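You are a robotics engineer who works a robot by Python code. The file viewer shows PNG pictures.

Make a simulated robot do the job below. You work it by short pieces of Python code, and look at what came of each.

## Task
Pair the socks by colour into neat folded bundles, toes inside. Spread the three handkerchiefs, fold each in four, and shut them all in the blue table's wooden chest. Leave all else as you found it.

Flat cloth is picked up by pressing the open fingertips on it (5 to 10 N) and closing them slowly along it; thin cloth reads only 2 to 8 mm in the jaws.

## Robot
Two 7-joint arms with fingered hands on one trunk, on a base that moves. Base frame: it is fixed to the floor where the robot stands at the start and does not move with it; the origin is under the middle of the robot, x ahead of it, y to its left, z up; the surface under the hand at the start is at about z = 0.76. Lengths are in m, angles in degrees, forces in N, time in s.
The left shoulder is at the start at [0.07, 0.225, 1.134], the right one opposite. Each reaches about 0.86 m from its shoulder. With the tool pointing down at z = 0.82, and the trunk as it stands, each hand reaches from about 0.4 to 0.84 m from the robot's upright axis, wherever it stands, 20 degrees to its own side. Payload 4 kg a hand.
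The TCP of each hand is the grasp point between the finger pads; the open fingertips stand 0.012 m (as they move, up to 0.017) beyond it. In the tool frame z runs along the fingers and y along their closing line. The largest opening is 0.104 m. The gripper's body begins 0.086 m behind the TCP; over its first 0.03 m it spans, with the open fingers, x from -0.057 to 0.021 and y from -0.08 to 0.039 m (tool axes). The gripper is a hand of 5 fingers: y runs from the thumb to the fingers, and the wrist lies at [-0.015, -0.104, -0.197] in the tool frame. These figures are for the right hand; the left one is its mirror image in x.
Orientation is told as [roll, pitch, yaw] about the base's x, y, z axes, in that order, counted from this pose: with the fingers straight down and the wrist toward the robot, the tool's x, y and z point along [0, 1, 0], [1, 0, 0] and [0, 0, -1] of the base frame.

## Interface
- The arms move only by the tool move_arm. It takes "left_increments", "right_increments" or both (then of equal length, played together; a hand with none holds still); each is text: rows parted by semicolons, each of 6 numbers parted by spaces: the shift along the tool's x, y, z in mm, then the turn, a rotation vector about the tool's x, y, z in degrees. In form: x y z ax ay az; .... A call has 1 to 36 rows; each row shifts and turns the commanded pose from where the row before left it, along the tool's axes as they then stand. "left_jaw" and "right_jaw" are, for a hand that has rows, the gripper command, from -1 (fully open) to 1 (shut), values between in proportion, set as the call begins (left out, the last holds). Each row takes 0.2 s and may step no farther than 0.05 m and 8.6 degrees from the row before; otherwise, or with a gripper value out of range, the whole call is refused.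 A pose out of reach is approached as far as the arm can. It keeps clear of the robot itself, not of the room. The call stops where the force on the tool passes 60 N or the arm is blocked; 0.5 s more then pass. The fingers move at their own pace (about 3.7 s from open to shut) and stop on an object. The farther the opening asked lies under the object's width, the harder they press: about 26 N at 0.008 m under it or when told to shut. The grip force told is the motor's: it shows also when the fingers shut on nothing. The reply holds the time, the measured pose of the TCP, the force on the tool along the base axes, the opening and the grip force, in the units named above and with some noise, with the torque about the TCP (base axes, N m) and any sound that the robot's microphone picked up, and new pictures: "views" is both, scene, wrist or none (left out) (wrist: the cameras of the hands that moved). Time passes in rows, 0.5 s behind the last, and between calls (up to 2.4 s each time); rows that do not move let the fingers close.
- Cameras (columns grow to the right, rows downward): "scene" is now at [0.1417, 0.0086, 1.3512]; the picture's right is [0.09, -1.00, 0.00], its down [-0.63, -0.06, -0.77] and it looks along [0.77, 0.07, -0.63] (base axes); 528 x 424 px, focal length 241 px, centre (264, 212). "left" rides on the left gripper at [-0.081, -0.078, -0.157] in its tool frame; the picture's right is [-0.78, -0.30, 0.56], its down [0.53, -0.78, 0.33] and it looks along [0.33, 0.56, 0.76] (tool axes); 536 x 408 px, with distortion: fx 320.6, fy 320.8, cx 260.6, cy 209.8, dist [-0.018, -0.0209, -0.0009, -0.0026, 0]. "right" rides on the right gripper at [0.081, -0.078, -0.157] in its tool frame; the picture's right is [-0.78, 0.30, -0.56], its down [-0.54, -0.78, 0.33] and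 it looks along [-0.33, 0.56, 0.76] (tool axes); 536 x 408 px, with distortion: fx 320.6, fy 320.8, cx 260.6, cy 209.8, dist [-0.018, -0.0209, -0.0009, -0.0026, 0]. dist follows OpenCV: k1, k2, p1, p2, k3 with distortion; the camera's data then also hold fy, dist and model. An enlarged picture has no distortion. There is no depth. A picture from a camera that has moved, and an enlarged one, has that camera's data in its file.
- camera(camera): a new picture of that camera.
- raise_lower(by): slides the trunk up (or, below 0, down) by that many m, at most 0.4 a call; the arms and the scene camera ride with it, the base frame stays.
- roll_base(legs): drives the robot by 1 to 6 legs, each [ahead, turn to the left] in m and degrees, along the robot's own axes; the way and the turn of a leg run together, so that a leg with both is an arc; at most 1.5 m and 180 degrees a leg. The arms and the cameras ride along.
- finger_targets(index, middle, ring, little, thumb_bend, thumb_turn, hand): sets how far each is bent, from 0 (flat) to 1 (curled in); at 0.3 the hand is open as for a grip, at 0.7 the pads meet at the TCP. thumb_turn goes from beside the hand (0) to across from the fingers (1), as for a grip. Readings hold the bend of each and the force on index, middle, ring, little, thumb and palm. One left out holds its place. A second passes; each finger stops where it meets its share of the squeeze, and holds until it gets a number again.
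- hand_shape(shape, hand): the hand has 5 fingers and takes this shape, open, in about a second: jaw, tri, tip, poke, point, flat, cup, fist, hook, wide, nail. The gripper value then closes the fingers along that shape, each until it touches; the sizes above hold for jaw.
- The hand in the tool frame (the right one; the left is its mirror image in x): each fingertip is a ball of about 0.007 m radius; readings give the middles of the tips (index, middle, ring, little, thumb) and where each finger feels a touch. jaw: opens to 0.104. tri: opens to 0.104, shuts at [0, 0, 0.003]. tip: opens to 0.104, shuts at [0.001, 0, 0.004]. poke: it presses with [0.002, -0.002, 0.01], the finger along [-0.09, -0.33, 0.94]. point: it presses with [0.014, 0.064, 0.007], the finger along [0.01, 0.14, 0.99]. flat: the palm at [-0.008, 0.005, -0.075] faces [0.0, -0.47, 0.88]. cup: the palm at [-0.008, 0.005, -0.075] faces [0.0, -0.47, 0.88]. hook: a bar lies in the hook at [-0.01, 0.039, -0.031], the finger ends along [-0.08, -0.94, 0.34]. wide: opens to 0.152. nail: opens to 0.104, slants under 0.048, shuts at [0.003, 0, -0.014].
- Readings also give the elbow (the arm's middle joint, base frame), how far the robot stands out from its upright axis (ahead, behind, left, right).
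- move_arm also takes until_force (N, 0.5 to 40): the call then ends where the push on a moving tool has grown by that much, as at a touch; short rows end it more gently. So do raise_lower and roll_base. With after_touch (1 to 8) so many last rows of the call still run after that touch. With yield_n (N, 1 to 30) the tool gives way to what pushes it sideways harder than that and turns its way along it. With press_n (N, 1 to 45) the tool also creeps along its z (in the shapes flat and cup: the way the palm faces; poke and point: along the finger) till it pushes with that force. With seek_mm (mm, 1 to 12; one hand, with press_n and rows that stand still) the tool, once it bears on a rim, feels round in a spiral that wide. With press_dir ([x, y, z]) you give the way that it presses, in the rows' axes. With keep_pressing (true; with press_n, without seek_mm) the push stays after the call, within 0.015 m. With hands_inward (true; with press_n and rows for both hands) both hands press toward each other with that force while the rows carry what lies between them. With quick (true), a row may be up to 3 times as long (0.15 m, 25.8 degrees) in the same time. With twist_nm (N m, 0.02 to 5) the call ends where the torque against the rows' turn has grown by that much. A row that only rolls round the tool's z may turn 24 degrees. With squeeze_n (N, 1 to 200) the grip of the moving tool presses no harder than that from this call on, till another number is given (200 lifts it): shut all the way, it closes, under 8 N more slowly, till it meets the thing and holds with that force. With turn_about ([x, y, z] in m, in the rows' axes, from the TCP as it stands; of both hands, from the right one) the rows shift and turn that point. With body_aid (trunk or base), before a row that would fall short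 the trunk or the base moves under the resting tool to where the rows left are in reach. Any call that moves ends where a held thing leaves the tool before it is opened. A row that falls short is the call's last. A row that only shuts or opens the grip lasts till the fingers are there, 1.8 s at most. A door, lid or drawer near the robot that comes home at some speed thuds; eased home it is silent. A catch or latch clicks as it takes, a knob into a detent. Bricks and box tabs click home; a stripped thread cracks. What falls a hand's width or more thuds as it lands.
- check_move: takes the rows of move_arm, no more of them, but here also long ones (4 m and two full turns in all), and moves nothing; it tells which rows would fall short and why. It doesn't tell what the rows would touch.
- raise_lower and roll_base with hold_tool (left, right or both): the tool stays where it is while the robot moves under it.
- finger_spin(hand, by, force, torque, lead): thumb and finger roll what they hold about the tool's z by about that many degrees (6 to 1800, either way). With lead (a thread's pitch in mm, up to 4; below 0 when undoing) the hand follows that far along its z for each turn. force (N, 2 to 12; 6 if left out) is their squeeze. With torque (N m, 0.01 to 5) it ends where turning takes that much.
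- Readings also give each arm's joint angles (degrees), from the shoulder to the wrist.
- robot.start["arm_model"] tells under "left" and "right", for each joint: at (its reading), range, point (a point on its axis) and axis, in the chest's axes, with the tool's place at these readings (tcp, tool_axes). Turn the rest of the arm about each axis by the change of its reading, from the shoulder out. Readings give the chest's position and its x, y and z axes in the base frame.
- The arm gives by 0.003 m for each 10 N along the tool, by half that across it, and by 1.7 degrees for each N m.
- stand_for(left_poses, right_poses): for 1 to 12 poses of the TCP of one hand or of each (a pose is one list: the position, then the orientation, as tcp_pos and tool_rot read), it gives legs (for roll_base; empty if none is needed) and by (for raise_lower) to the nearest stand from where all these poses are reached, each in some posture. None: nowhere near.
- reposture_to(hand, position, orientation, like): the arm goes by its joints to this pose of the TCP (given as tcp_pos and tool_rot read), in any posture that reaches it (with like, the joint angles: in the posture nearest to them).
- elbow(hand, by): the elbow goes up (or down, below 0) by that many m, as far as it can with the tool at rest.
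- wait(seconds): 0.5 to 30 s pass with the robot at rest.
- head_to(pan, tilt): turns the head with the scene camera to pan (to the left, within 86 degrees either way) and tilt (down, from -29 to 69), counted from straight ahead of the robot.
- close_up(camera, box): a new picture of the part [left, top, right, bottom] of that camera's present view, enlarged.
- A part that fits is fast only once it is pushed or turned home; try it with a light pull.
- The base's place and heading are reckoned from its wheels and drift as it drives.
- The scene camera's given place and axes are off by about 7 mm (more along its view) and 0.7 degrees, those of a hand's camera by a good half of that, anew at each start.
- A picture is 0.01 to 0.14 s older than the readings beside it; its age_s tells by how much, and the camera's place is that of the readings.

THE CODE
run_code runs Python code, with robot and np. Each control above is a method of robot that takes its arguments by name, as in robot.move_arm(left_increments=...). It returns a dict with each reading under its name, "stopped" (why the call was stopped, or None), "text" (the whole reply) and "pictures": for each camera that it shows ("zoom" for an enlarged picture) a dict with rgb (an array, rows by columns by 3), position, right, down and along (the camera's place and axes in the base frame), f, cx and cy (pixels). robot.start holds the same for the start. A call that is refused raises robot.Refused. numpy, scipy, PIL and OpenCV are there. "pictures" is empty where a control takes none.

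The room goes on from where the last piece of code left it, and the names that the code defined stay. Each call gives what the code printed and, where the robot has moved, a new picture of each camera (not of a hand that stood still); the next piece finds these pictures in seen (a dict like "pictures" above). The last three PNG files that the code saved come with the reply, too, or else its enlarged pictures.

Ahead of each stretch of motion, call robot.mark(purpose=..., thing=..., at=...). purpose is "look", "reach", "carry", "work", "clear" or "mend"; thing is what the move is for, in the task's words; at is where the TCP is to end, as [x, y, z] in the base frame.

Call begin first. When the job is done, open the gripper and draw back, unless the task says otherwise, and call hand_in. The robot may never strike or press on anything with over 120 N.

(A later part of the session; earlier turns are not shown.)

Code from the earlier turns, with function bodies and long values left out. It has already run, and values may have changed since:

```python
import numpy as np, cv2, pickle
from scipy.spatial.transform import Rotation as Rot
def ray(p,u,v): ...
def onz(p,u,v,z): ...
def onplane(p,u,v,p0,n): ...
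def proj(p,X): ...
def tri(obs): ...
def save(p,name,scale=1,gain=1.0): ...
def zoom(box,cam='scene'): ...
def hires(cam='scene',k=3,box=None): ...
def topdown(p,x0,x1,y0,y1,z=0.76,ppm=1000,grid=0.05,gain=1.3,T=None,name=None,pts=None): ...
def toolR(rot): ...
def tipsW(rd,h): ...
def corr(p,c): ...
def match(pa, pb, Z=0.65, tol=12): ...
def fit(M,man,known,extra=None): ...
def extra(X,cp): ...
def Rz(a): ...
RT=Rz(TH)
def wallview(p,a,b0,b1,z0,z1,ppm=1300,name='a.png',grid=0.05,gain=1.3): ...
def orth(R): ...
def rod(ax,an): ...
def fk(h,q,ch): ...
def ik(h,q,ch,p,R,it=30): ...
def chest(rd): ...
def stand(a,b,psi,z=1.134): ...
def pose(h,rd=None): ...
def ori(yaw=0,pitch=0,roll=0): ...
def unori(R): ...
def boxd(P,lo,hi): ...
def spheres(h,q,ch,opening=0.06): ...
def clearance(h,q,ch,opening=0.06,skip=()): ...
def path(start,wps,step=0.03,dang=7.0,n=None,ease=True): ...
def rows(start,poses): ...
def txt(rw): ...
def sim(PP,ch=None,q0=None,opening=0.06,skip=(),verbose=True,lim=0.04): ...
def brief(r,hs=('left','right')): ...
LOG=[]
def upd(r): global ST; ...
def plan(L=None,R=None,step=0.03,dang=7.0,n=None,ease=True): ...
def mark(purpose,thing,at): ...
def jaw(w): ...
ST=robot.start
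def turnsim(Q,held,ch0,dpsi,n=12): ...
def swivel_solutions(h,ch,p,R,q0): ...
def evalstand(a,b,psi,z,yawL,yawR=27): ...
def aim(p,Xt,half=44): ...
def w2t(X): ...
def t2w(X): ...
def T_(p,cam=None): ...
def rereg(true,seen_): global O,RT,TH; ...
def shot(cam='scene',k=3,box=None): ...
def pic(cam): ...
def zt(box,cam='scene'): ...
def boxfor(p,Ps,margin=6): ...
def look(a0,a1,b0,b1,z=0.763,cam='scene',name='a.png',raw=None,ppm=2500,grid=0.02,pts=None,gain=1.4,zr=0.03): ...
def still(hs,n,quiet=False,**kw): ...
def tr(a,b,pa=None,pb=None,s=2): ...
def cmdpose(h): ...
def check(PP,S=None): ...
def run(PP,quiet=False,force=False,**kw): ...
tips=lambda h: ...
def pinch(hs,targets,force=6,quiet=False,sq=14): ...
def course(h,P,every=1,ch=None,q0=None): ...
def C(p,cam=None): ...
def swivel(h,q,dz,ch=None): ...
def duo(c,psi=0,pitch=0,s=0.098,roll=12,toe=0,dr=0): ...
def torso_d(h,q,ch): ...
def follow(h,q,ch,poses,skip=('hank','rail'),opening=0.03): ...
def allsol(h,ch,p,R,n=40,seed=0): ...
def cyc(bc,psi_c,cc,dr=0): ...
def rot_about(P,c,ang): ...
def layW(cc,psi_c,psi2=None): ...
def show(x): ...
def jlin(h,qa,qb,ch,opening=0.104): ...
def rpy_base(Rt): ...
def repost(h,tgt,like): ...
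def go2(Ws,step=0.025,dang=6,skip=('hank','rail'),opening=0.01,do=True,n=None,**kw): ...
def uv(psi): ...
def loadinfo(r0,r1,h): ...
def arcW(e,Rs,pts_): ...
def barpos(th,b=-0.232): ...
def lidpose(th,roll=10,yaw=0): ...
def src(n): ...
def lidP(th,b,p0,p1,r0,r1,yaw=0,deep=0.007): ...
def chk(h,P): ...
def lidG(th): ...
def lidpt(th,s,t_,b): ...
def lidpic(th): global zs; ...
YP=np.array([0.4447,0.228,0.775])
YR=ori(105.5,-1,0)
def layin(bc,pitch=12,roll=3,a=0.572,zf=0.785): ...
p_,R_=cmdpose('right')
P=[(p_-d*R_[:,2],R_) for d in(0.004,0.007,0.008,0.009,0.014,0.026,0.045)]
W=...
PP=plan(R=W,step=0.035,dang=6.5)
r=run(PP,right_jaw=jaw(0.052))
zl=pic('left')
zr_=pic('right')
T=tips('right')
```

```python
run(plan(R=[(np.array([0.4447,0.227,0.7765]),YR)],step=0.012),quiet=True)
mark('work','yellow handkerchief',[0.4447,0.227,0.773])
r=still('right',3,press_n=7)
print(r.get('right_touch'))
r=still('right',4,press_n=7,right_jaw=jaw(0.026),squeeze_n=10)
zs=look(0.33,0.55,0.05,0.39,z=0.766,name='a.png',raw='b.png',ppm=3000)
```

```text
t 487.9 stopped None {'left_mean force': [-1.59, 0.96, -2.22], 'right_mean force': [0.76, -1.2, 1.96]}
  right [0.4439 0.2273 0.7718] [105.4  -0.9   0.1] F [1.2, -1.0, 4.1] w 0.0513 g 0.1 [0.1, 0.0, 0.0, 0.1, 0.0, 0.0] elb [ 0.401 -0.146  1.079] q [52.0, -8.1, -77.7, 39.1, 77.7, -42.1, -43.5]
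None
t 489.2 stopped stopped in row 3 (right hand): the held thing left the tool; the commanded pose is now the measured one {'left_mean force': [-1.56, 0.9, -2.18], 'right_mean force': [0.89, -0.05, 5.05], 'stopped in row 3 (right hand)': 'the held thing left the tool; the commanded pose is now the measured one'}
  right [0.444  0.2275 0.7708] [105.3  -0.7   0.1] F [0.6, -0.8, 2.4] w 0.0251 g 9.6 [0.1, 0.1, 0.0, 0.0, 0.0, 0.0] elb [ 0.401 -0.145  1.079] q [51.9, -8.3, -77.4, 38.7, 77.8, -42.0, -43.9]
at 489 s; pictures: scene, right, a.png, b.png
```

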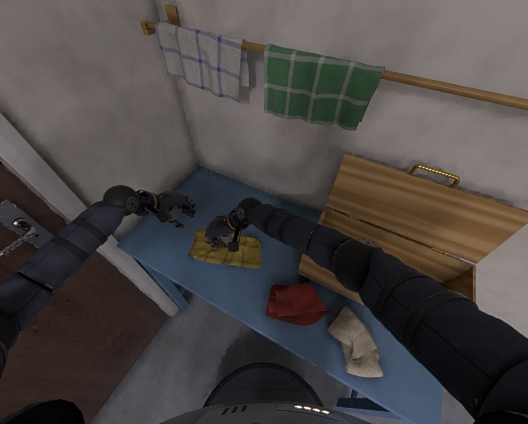

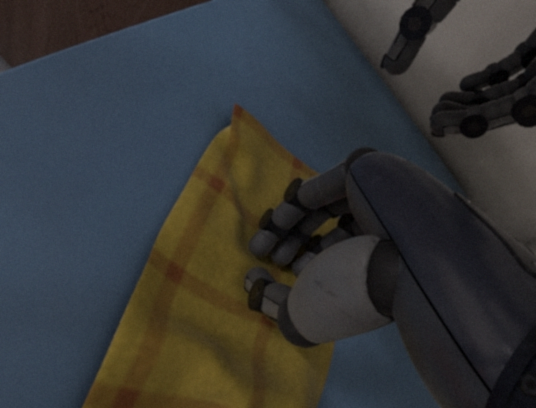

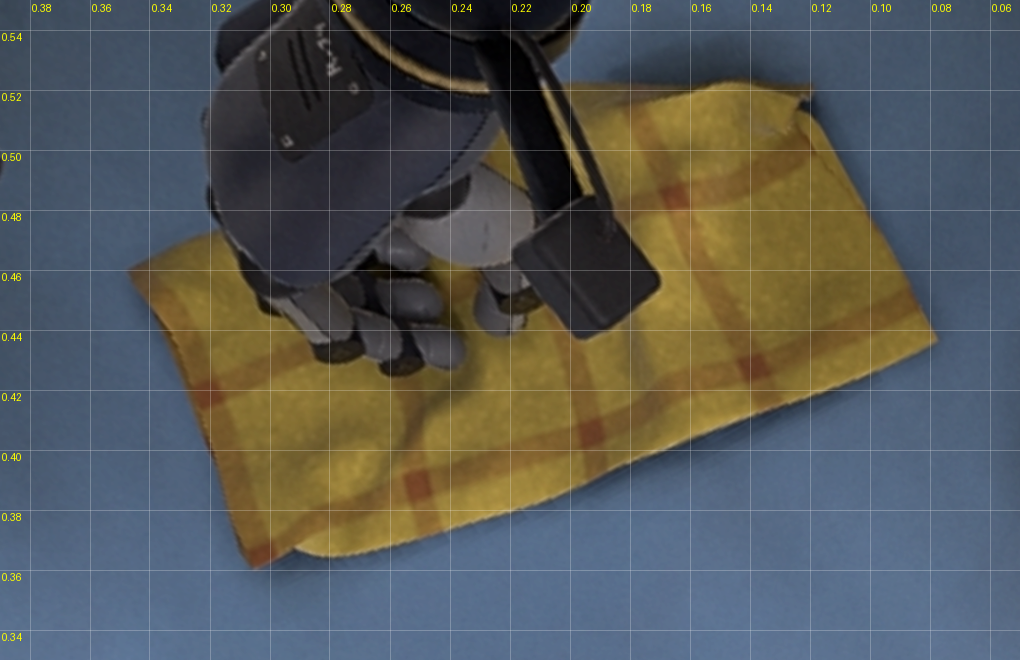

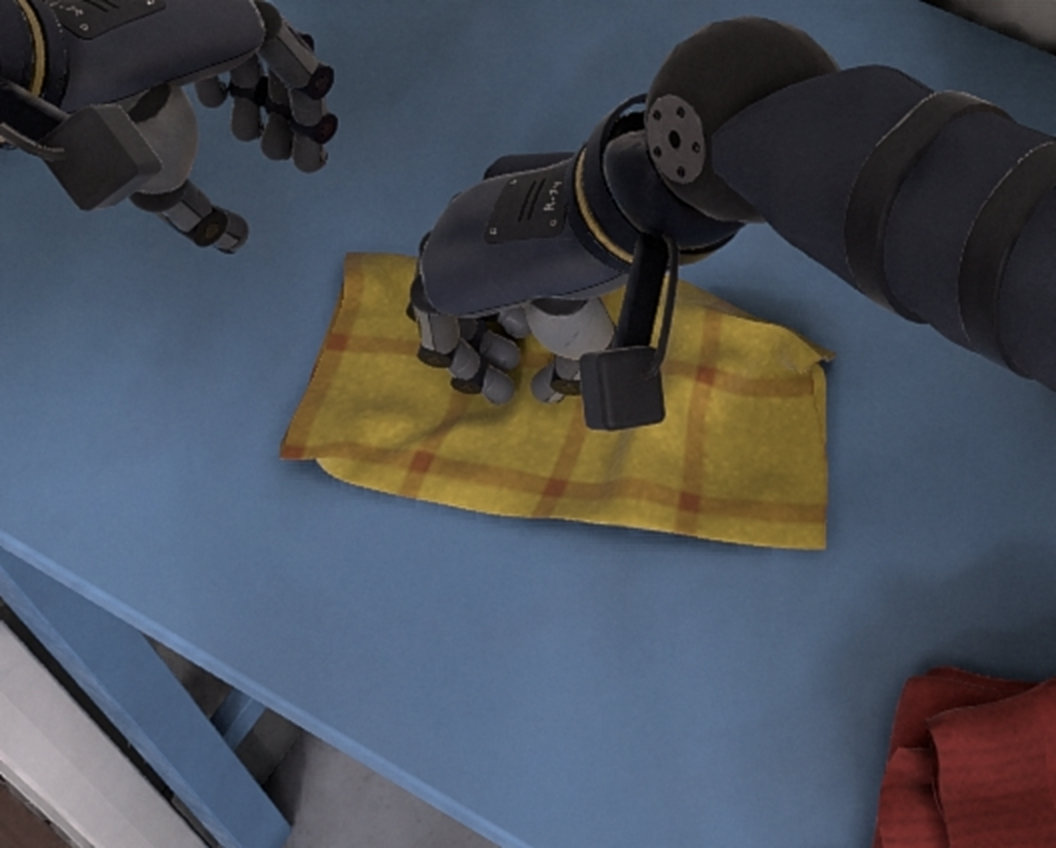

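```python
print(ST['right_fingertips']); print(np.round(tips('right'),4))
print(type(LOG),len(LOG))
for i,r_ in enumerate(LOG):
    try:
        for h in('left','right'):
            p_,R_=pose(h,r_)
            mf=r_.get(h+'_mean force')
            if p_[2]<0.776 and mf is not None and r_['clock']>380:
                T=np.array([p_+R_@t for t in r_[h+'_fingertips']])
                print(i,r_['clock'],h,unori(R_),'w',r_[h+'_width'],'g',r_[h+'_finger_force'],'Fz',mf[2],'z',(T[:,2]*1000-770).round(1), 'tz',(np.array(r_[h+'_fingertips'])[:,2]*1000).round(1))
    except Exception as e: print(i,e); break
```

```text
[[0.0062, 0.0176, 0.0033], [-0.011, 0.0193, 0.0026], [-0.0284, 0.0172, -0.0001], [-0.0437, 0.0189, -0.012], [0.0001, -0.012, 0.0008]]
[[0.4334 0.2428 0.7673]
 [0.4495 0.249  0.7679]
 [0.4669 0.2516 0.7706]
 [0.4812 0.2574 0.7825]
 [0.4471 0.2159 0.7701]]
<class 'list'> 180
140 394.7 left [11.1  2.  -5. ] w 0.0361 g 0.0 Fz 2.2 z [ 0.7 -1.5  1.1 12.5 -1.2] tz [  3.9   4.5   0.6 -12.2   3.3]
140 394.7 right [14.   2.   4.8] w 0.0369 g 0.0 Fz 2.16 z [-1.8 -2.8 -0.  11.  -1.1] tz [  4.8   4.3   0.2 -12.1   1.7]
145 407.1 left [52.2  2.1 -2.2] w 0.0483 g 0.0 Fz 2.97 z [ 0.6 -0.8  2.9 15.5 -0.4] tz [  3.8   4.5   0.2 -12.9   2.2]
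155 429.1 left [ 0.   1.5 -2.4] w 0.0274 g 0.3 Fz 2.74 z [-0.3 -1.7  2.3 14.2 -0.7] tz [  3.9   4.6  -0.1 -12.5   3. ]
155 429.1 right [25.1  1.2  2.6] w 0.0281 g 0.0 Fz 3.13 z [-0.9 -1.9  0.4 12.8 -1.2] tz [  3.4   3.6   0.6 -12.5   2.6]
160 437.7 right [24.  -1.   0.2] w 0.0247 g 0.0 Fz 4.24 z [-2.7 -3.6  1.1 12.5 -1.8] tz [  3.6   4.4  -0.3 -11.8   3.4]
178 487.9 right [105.4  -0.9   0.1] w 0.0513 g 0.1 Fz 1.96 z [-2.7 -2.5  0.7 12.8 -1.2] tz [  4.    3.8   0.5 -11.6   3.5]
179 489.2 right [105.3  -0.7   0.1] w 0.0251 g 9.6 Fz 5.05 z [-2.7 -2.1  0.6 12.5  0.1] tz [  3.3   2.6  -0.1 -12.    0.8]
at 489 s; pictures: none, as the robot has not moved
```

```python
YP=np.array([0.448,0.2125,0.7755]); YR=ori(108,1.2,0)
mark('mend','yellow handkerchief',YP)
p_,R_=cmdpose('right')
P=[(p_+[0,0,0.008],R_),(p_+[0.001,-0.002,0.016],R_),((p_+YP)/2+[0,0,0.018],ori(106.5,0.3,0)),(YP+[0,0,0.015],YR),(YP+[0,0,0.013],YR),(YP+[0,0,0.012],YR)]
r=run({'right':P},right_jaw=jaw(0.054))
zr_=pic('right'); T=tips('right'); zl=pic('left')
topdown(zr_,0.35,0.53,0.11,0.35,z=0.766,name='a.png',ppm=3500,grid=0.02,pts=T+[YP],gain=1.6)
zs=look(0.33,0.55,0.05,0.39,z=0.766,name='b.png',ppm=3000,pts=T+[YP])
print(np.round(T,4))
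```

```text
t 490.8 stopped None {}
  right [0.4483 0.2137 0.7874] [108.2   1.1  -0.2] F [0.8, -0.8, -0.7] w 0.054 g 0.0 [0.0, 0.0, 0.0, 0.1, 0.1, 0.0] elb [ 0.43  -0.17   1.089] q [55.3, -2.1, -84.7, 47.6, 85.7, -40.1, -43.6]
[[0.4323 0.2437 0.784 ]
 [0.4482 0.2493 0.7842]
 [0.4643 0.256  0.7882]
 [0.4784 0.2609 0.8009]
 [0.4598 0.1801 0.7832]]
at 491 s; pictures: scene, right, a.png, b.png
```

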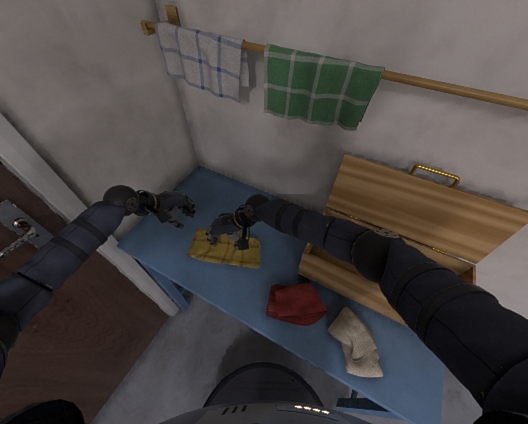

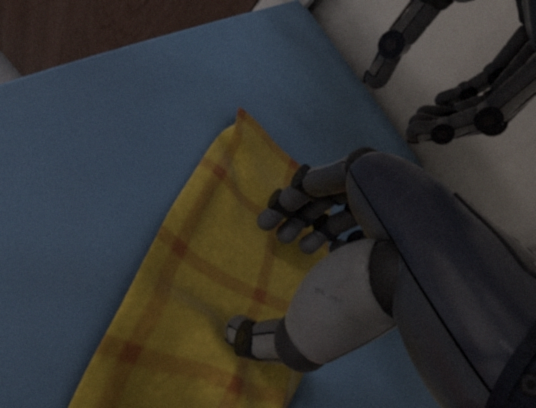

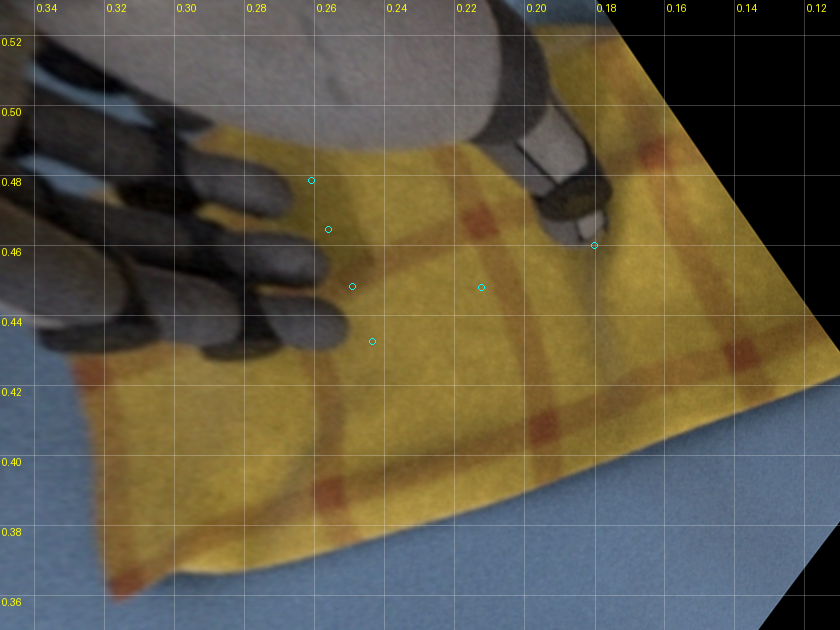

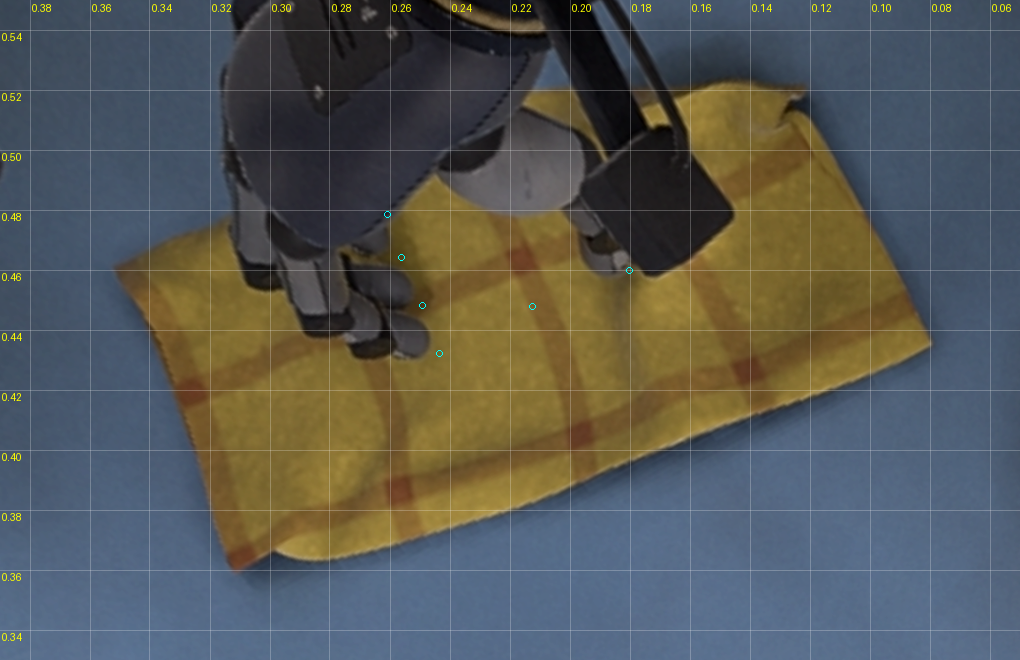

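```python
YR=ori(108,0.7,0)
r0=ST
run(plan(R=[(np.array([0.448,0.2122,0.773]),YR)],step=0.008),quiet=True)
mark('work','yellow handkerchief',[0.448,0.2122,0.771])
r=still('right',5,press_n=9)
print(loadinfo(r0,r,'right'))
print(np.round((np.array(tips('right'))[:,2]-0.77)*1000,1),r['right_fingertips'],r['right_mean force'],r['right_ft_torque'],r0['right_ft_torque'])
```

```text
t 493.0 stopped None {'left_mean force': [-0.48, 1.3, -1.24], 'right_mean force': [0.51, -2.5, 7.87]}
  right [0.4477 0.2127 0.7714] [107.6   0.7   0.1] F [1.5, -2.0, 10.1] w 0.0547 g 0.1 [0.0, 0.1, 0.0, 0.0, 0.1, 0.0] elb [ 0.419 -0.162  1.083] q [53.7, -4.1, -83.7, 43.0, 86.4, -39.8, -46.8]
ori [107.6   0.7   0.1] w 0.055 F_tool [  0.2  -1.2 -10.8] M_tool [ 0.443 -0.118  0.079]  centre y -0.040 x -0.011
[-2.2 -2.1  1.8 14.5 -1.6] [[0.0058, 0.0334, 0.004], [-0.0111, 0.0338, 0.0039], [-0.0285, 0.0352, 0.0], [-0.0434, 0.0357, -0.0127], [0.0003, -0.0357, 0.0026]] [0.51, -2.5, 7.87] [0.0, -0.32, -0.01] [0.27, 0.05, 0.07]
at 493 s; pictures: scene, right
```

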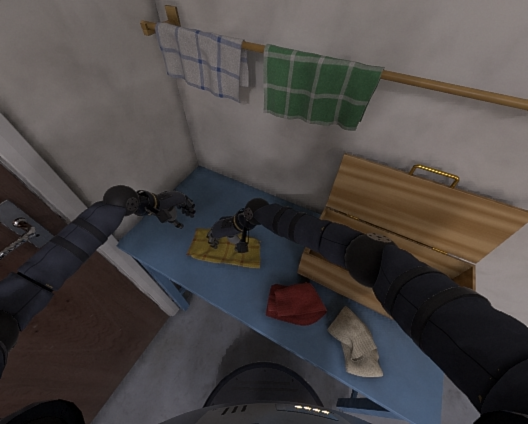

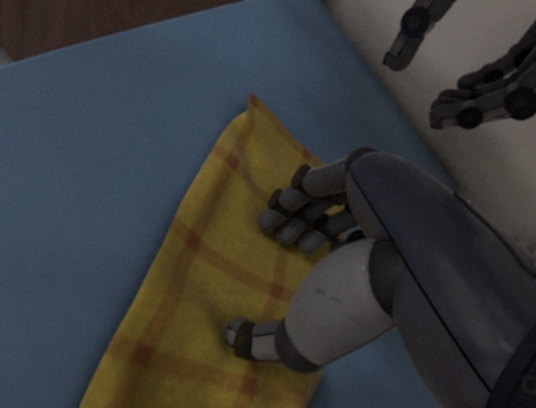

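```python
for i in range(176,len(LOG)):
    r_=LOG[i]; p_,R_=pose('right',r_)
    F=np.array(r_['right_ft_force'])@RT; M_=np.array(r_['right_ft_torque'])@RT
    print(i,r_['clock'],p_.round(4),unori(R_),'Ft',(R_.T@F).round(1),'Mt',(R_.T@M_).round(2),r_['right_bend'])
w=[upd(robot.wait(seconds=0.5)) for k in range(1)]
for r_ in w:
    p_,R_=pose('right',r_); F=np.array(r_['right_ft_force'])@RT; M_=np.array(r_['right_ft_torque'])@RT
    print(p_.round(4),unori(R_),'Ft',(R_.T@F).round(1),'Mt',(R_.T@M_).round(2),r_['right_fingertips'])
print(cmdpose('right')[0])
```

```text
176 485.7 [0.4443 0.2281 0.806 ] [105.4  -1.1   0.1] Ft [ 0.1 -2.  -0.7] Mt [-0.17 -0.13 -0.09] [0.5, 0.5, 0.5, 0.49, 0.51, 1.0]
177 486.8 [0.4446 0.2273 0.7769] [105.4  -1.   -0. ] Ft [ 0.7 -1.6 -0.8] Mt [-0.12 -0.17  0.06] [0.5, 0.5, 0.5, 0.49, 0.51, 1.0]
178 487.9 [0.4439 0.2273 0.7718] [105.4  -0.9   0.1] Ft [-0.4 -1.6 -4.1] Mt [-0.05 -0.07 -0.08] [0.5, 0.51, 0.5, 0.49, 0.51, 1.0]
179 489.2 [0.444  0.2275 0.7708] [105.3  -0.7   0.1] Ft [ 0.  -1.  -2.4] Mt [-0.04 -0.1  -0.04] [0.63, 0.62, 0.63, 0.63, 0.62, 1.0]
180 490.8 [0.4483 0.2137 0.7874] [108.2   1.1  -0.2] Ft [-0.1 -1.1  0.7] Mt [-0.24 -0.13 -0.07] [0.49, 0.49, 0.49, 0.5, 0.49, 1.0]
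181 491.7 [0.4475 0.2122 0.7738] [107.7   1.    0.3] Ft [ 0.5 -1.  -1.3] Mt [-0.06 -0.21 -0.03] [0.49, 0.49, 0.49, 0.5, 0.49, 1.0]
182 493.0 [0.4477 0.2127 0.7714] [107.6   0.7   0.1] Ft [  0.1  -2.4 -10.1] Mt [ 0.2  -0.25  0.01] [0.49, 0.49, 0.49, 0.5, 0.49, 1.0]
[0.4479 0.2125 0.7717] [107.6   0.5   0.2] Ft [ -0.1  -2.7 -10. ] Mt [ 0.18 -0.21 -0.02] [[0.0058, 0.0334, 0.004], [-0.0111, 0.0338, 0.0039], [-0.0285, 0.0352, 0.0], [-0.0434, 0.0357, -0.0127], [0.0003, -0.0357, 0.0026]]
[0.4476 0.212  0.7674]
at 494 s; pictures: scene
```

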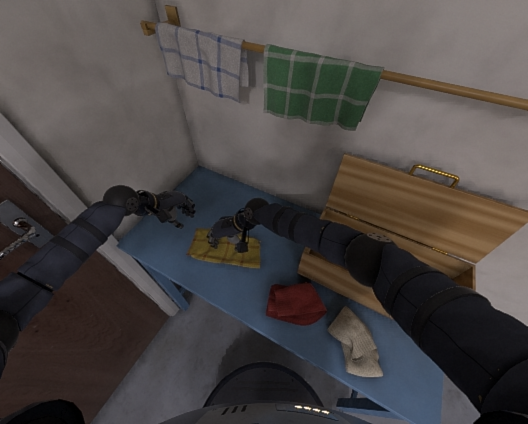

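```python
def ftool(h,r_=None):
    r_=r_ or ST; p_,R_=pose(h,r_); F=np.array(r_[h+'_ft_force'])@RT; M_=np.array(r_[h+'_ft_torque'])@RT
    print(h,p_.round(4),unori(R_),'Ft',(R_.T@F).round(1),'Mt',(R_.T@M_).round(2),'tip z',np.round((np.array([p_+R_@t for t in r_[h+'_fingertips']])[:,2]-0.77)*1000,1))
def tilt(h,dp,n=3,**kw):
    R_=pose(h)[1]; y_,p_,r_=unori(R_)
    rv=np.degrees(Rot.from_matrix(ori(y_,p_,r_).T@ori(y_,p_+dp,r_)).as_rotvec())
    return upd(robot.move_arm(**{h+'_increments':'0 0 0 %.2f %.2f %.2f'%tuple(rv)+'; 0 0 0 0 0 0'*n},**kw))
r=tilt('right',-0.7,press_n=9); ftool('right')
```

```text
right [0.4472 0.2139 0.7709] [107.7   0.2   0. ] Ft [ 0.9 -2.2 -7.9] Mt [-0.27 -0.29  0.11] tip z [-3.  -2.   1.  13.7 -0.7]
at 495 s; pictures: scene
```

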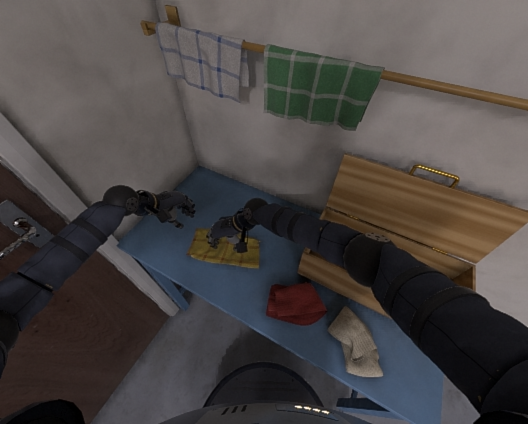

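```python
def closerows(h,dps):
    R_=pose(h)[1]; y_,p_,r_=unori(R_)
    rv=np.degrees(Rot.from_matrix(ori(y_,p_,r_).T@ori(y_,p_+1,r_)).as_rotvec())
    return '; '.join('0 0 0 %.3f %.3f %.3f'%tuple(rv*d) for d in dps)
r=upd(robot.move_arm(right_increments=closerows('right',[0.3,0,0]),press_n=10)); ftool('right')
r=upd(robot.move_arm(right_increments=closerows('right',[0.05,0.05,0.05,0.08,0.08,0.1,0.1,0.1,0.1,0,0]),press_n=10,right_jaw=1,squeeze_n=14)); brief(r,['right']); ftool('right')
zs=look(0.33,0.55,0.05,0.39,z=0.766,name='a.png',raw='b.png',ppm=3000)
```

```text
right [0.4472 0.2144 0.7713] [107.6  -0.   -0.1] Ft [  1.   -0.  -10.2] Mt [-0.07 -0.41  0.18] tip z [-2.7 -2.   1.3 14.1 -1.2]
t 500.9 stopped None {'left_mean force': [-1.13, 1.04, -1.29], 'right_mean force': [1.05, -2.74, 9.8]}
  right [0.4483 0.2132 0.771 ] [107.6   1.    0.2] F [1.0, -3.4, 11.7] w 0.0 g 13.8 [0.0, 0.1, 0.0, 0.0, 0.1, 0.1] elb [ 0.417 -0.161  1.082] q [53.5, -4.3, -83.0, 42.3, 86.7, -39.9, -47.9]
right [0.4483 0.2132 0.771 ] [107.6   1.    0.2] Ft [  1.4  -3.1 -11.8] Mt [ 0.01 -0.34  0.08] tip z [-2.1 -3.1 -0.5 13.7 -0.9]
at 501 s; pictures: scene, right, a.png, b.png
```

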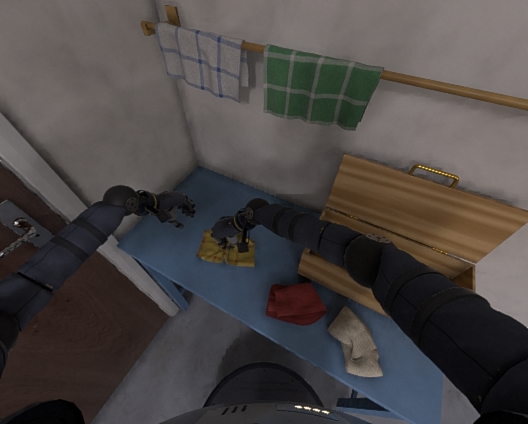

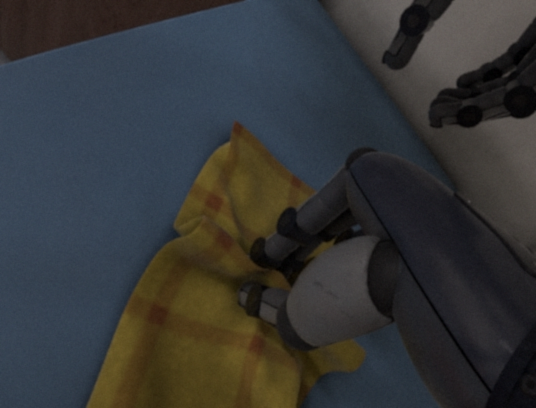

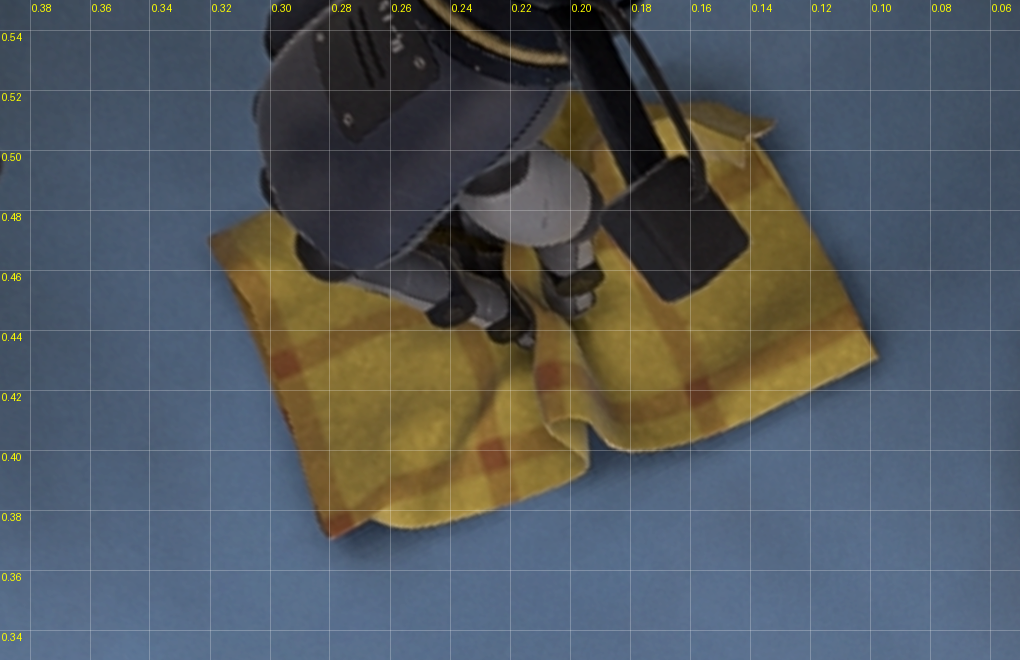

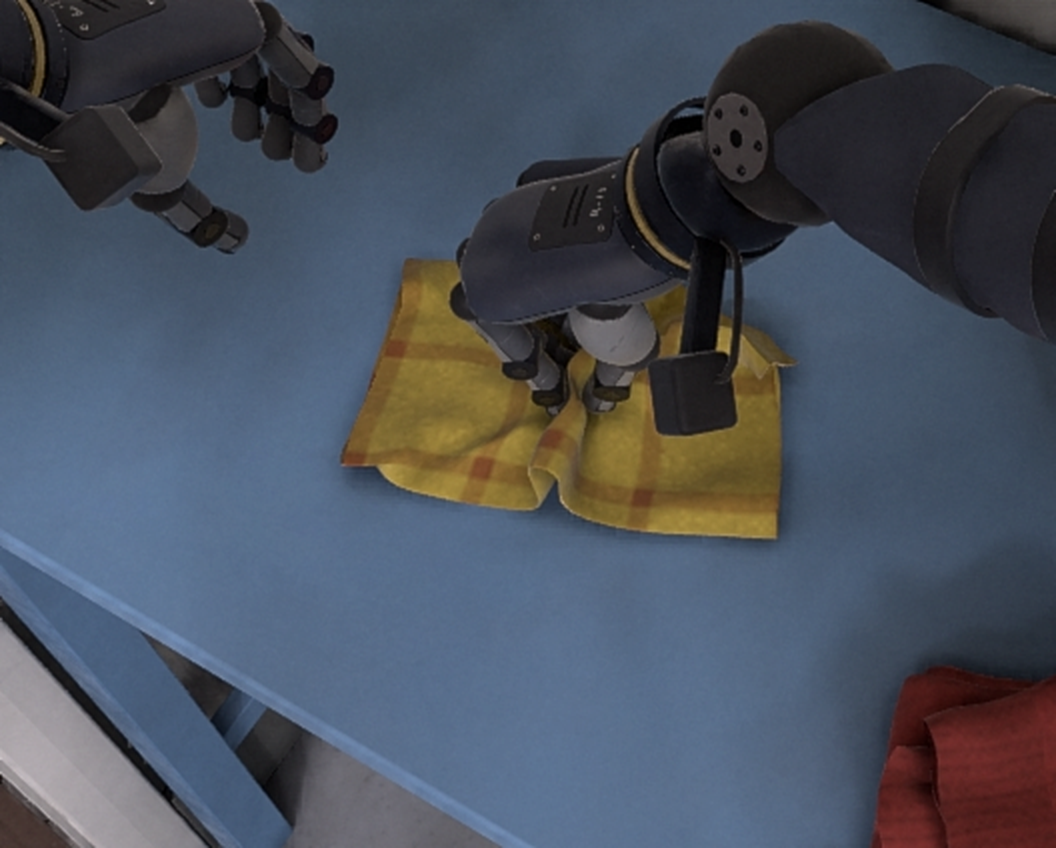

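```python
p_,R_=pose('right')
mark('work','yellow handkerchief',[0.448,0.2125,0.93])
P=[(np.array([0.448,0.2125,z]),R_) for z in(0.775,0.783,0.795,0.81,0.83,0.85,0.87,0.89,0.91,0.925)]
r=run({'right':P})
zs=look(0.36,0.54,0.10,0.33,z=0.77,name=None,raw='b.png',zr=0.17)
zl=pic('left'); save(zl,'a.png',2,1.4)
```

```text
t 503.4 stopped None {}
  right [0.4476 0.2123 0.9255] [107.6   1.    0.4] F [0.0, 0.3, -1.7] w 0.0 g 14.3 [0.1, 0.0, 0.0, 0.0, 0.0, 0.0] elb [ 0.48  -0.195  1.148] q [67.0, 5.8, -82.8, 69.9, 80.9, -50.6, -22.5]
at 504 s; pictures: scene, right, b.png, a.png
```

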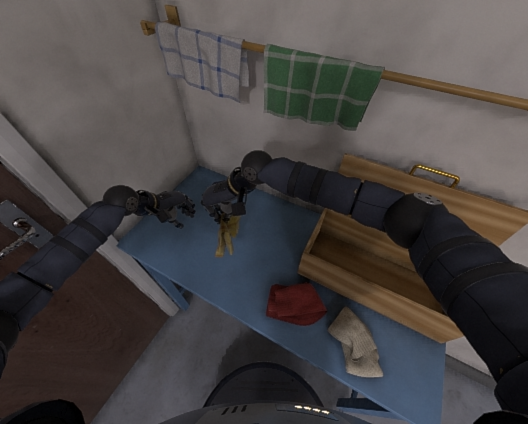

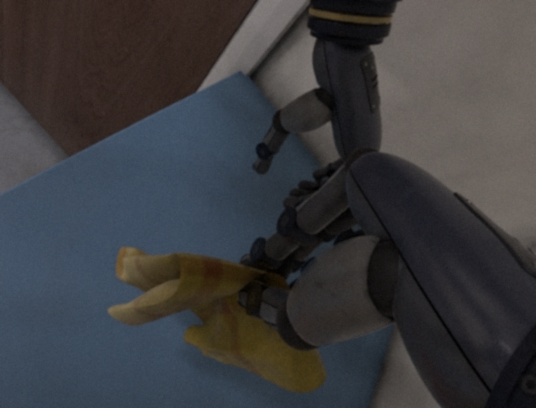

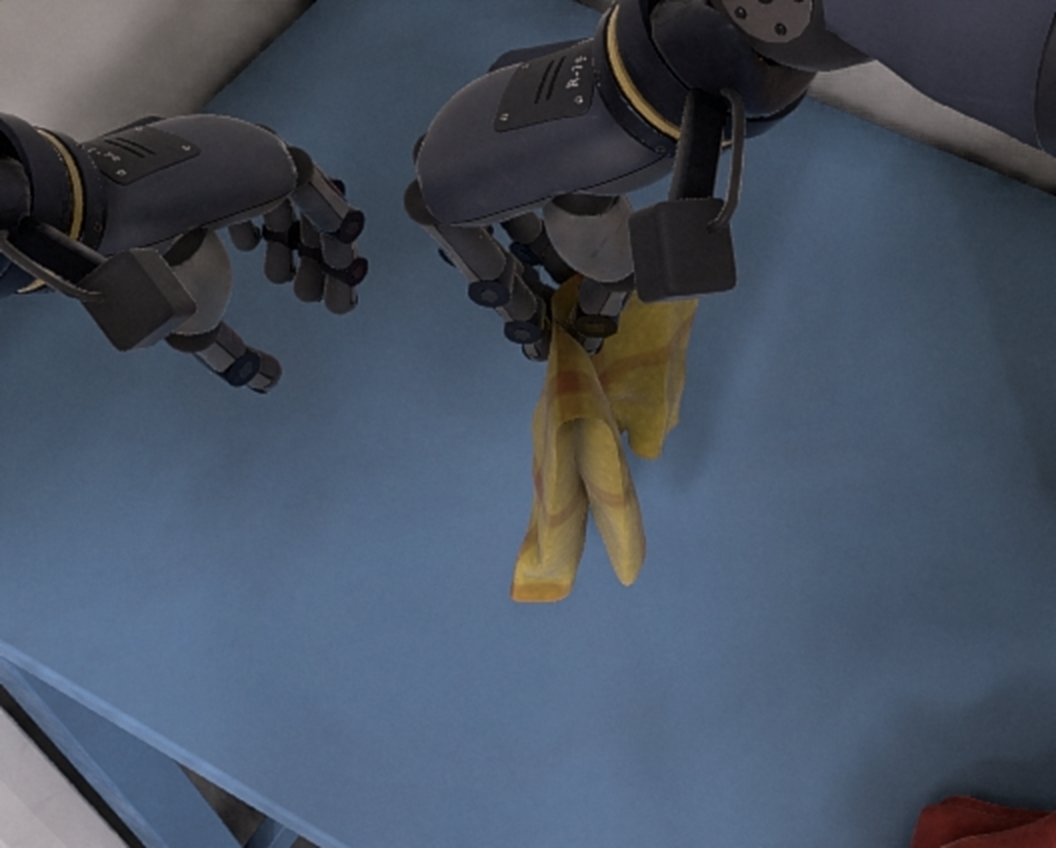

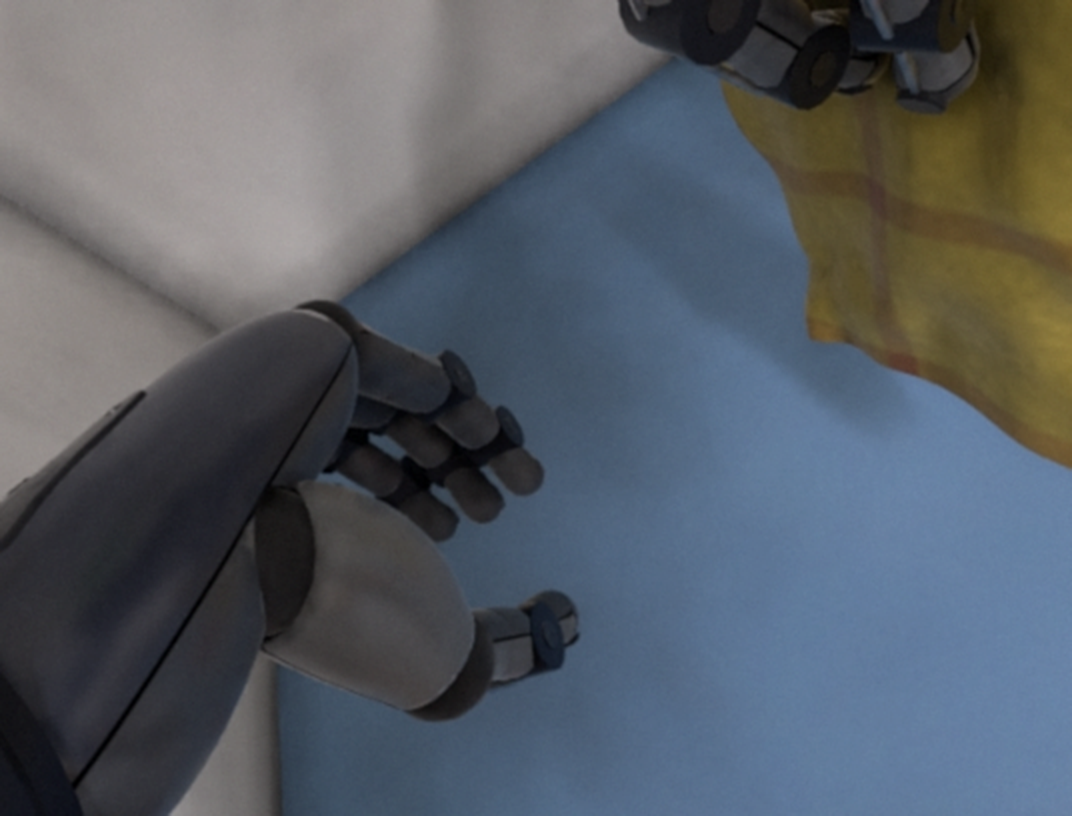

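```python
zL=zl
zl=zt([80,170,380,400],'right'); save(zl,'a.png',2,1.9)
p_,R_=pose('right')
for nm,px in[('far-left corner',(810,335)),('hem stripe',(903,362)),('far top',(722,82))]:
    X=onplane(zL,px[0]/2,px[1]/2,p_+0.012*R_[:,1],R_[:,1]); print(nm,X.round(3),((X-p_)@R_).round(3))
```

```text
far-left corner [0.475 0.236 0.809] [-0.034  0.012  0.117]
hem stripe [0.438 0.224 0.83 ] [0.005 0.012 0.096]
far top [0.483 0.236 0.915] [-0.041  0.012  0.011]
at 504 s; pictures: a.png
```

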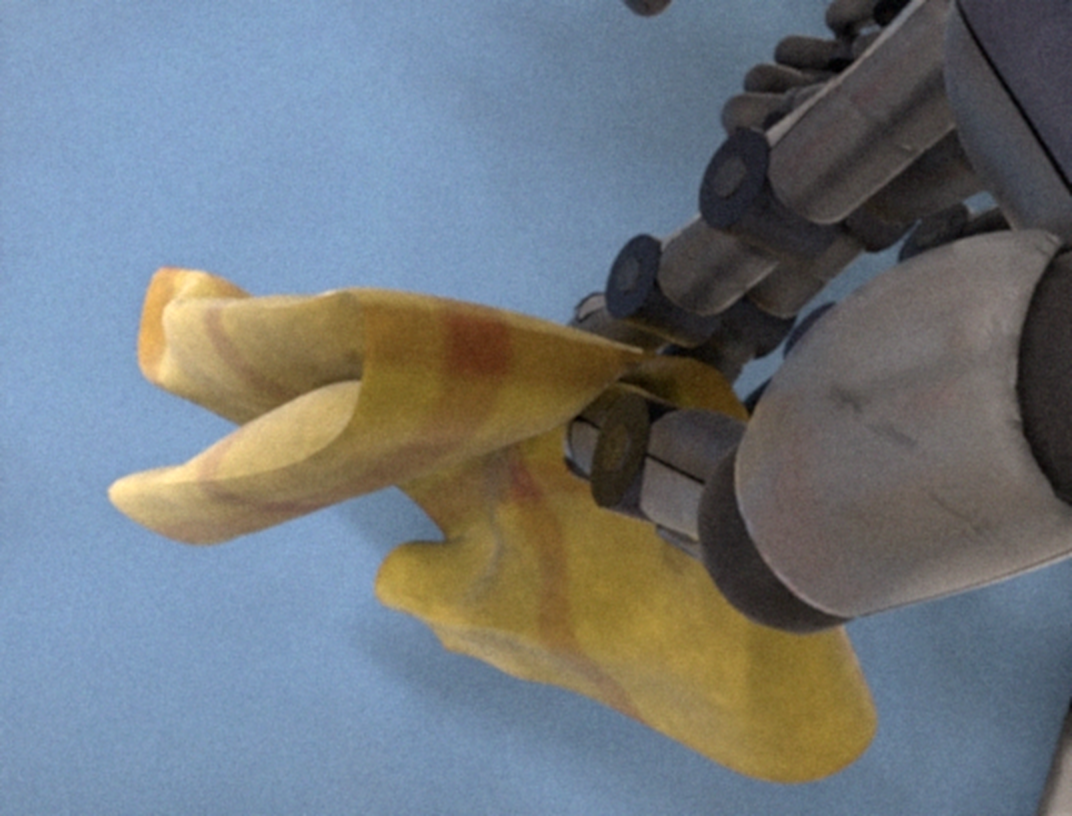

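```python
for nm,a_,b_ in[('flare low',(652,456),(380,590)),('left crease corner',(515,598),(160,270)),('left crease corner2',(568,598),(145,372)),('right crease corner',(628,584),(112,492)),('apex crease',(575,420),(362,382)),('flare high',(697,300),(860,760))]:
    X=tr(a_,b_); print('   ',nm,((X-p_)@R_).round(3))
```

```text
[0.4643 0.1841 0.8279] [0.0022 0.0022]
    flare low [-0.008 -0.034  0.097]
[0.3809 0.199  0.8242] [0.0007 0.0007]
    left crease corner [0.067 0.006 0.102]
[0.3955 0.1847 0.8129] [0.0006 0.0006]
    left crease corner2 [ 0.057 -0.013  0.113]
[0.4087 0.1613 0.8246] [0.0014 0.0014]
    right crease corner [ 0.052 -0.039  0.101]
[0.4166 0.1765 0.9235] [0.003 0.003]
    apex crease [ 0.04  -0.025  0.002]
[0.376  0.0925 1.1038] [0.0054 0.0054]
    flare high [ 0.106 -0.089 -0.179]
at 504 s; pictures: none, as the robot has not moved
```

```python
def layL(bc,pitch=-25,roll=-3,a=0.565,zf=0.785,L=0.115,yaw=90):
    b0=bc-L
    return [(np.array([a,b0+0.012,0.96]),ori(yaw,-6,roll)),(np.array([a,b0+0.006,zf+0.10]),ori(yaw,-10,roll)),(np.array([a,b0+0.05,zf+0.052]),ori(yaw,pitch*0.75,roll*0.6)),(np.array([a,bc,zf]),ori(yaw,pitch,0))]
ch=chest(ST); q0=np.radians(ST['right_joint angles'])
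for bc in(-0.285,-0.24,-0.15):
  for pitch in(-20,-30):
    W=[(np.array([0.49,0.10,1.02]),ori(100,0,0)),(np.array([0.555,-0.08,1.04]),ori(92,-2,-2))]+([(np.array([0.565,bc-0.07,1.02]),ori(90,-4,-3))])+layL(bc,pitch)
    PB=path(pose('right'),W,0.035,6)
    y=follow('right',q0,ch,PB,skip=('rail',),opening=0.01); print(bc,pitch,len(PB),show(y))
    print('    ',{k:(round(float(d_),3),n_) for k,(d_,n_) in clearance('right',y['Q'][-1],ch,0.02).items() if d_<0.035}, chk('right',PB) if len(PB)<=36 else '')
```

```text
-0.285 -20 28 ({'err': 0.0, 'margin': 27, 'jm': (4, 14), 'cl': (0.021, 'hank', 'palm', 9), 'torso': 0.15}, array([ 54.,  67., -93.,  94.,  82., -41., -36.]))
     {'cback': (0.031, 'fing')} ['every row is in reach']
-0.285 -30 28 ({'err': 0.0001, 'margin': 27, 'jm': (4, 13), 'cl': (0.021, 'cright', 'thumb', 22), 'torso': 0.15}, array([ 55.,  62., -92.,  94.,  72., -52., -26.]))
     {'cback': (0.031, 'fing')} ['every row is in reach']
-0.24 -20 26 ({'err': 0.0001, 'margin': 27, 'jm': (4, 13), 'cl': (0.02, 'hank', 'palm', 9), 'torso': 0.15}, array([ 54.,  61., -91.,  94.,  78., -44., -30.]))
     {'cback': (0.031, 'fing')} ['every row is in reach']
-0.24 -30 27 ({'err': 0.0002, 'margin': 27, 'jm': (4, 14), 'cl': (0.022, 'hank', 'palm', 9), 'torso': 0.15}, array([ 55.,  56., -91.,  93.,  70., -55., -22.]))
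     {'cback': (0.031, 'fing')} ['every row is in reach']
-0.15 -20 24 ({'err': 0.0, 'margin': 28, 'jm': (4, 14), 'cl': (0.022, 'hank', 'palm', 9), 'torso': 0.15}, array([ 55.,  48., -88.,  89.,  72., -50., -21.]))
     {'cback': (0.031, 'fing')} ['every row is in reach']
-0.15 -30 24 ({'err': 0.0002, 'margin': 28, 'jm': (4, 13), 'cl': (0.021, 'hank', 'palm', 9), 'torso': 0.15}, array([ 57.,  43., -90.,  86.,  68., -60., -16.]))
     {'cback': (0.031, 'fing'), 'cleft': (0.028, 'palm')} ['every row is in reach']
at 504 s; pictures: scene
```

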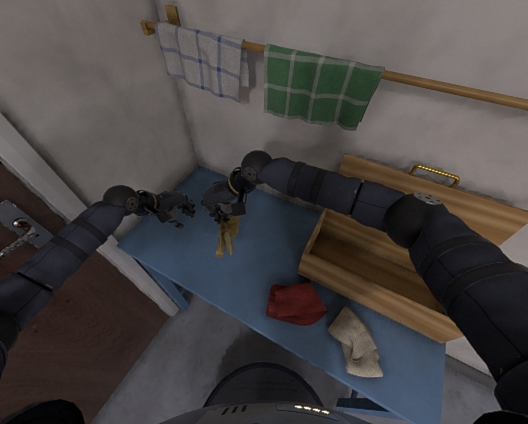

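```python
bc=-0.27; LL=layL(bc,-28)
W=[(np.array([0.485,0.11,1.01]),ori(100,0,0)),(np.array([0.54,-0.07,1.03]),ori(92,-2,-2)),(np.array([0.56,-0.27,1.015]),ori(90,-4,-3)),(LL[0][0]+[0,0.01,-0.01],LL[0][1]),(LL[1][0]+[0,0,0.015],LL[1][1])]
PP=plan(R=W,step=0.032,dang=6)
sim(PP,opening=0.01)
mark('carry','yellow handkerchief',LL[-1][0])
r=run(PP)
zs=look(0.48,0.66,-0.45,-0.22,z=0.77,name=None,raw='b.png',zr=0.14)
zl=pic('right'); save(zl,'a.png',2,2.0)
```

```text
right n 23 err 0.0000 q [ 55.  92. -87. 105. 110. -42. -66.] elbow [ 0.359 -0.612  1.271] max b -0.206 {'rail': (0.037, 'fore', 14), 'cright': (0.039, 'tip', 22), 'hank': (0.037, 'palm', 10)}
t 508.8 stopped None {}
  right [ 0.5665 -0.3796  0.8989] [90.2 -9.9 -3.3] F [0.6, -2.0, 1.4] w 0.0 g 13.6 [0.0, 0.0, 0.0, 0.0, 0.1, 0.0] elb [ 0.36  -0.612  1.272] q [52.2, 92.0, -83.6, 104.8, 109.9, -42.0, -67.2]
at 509 s; pictures: scene, right, b.png, a.png
```

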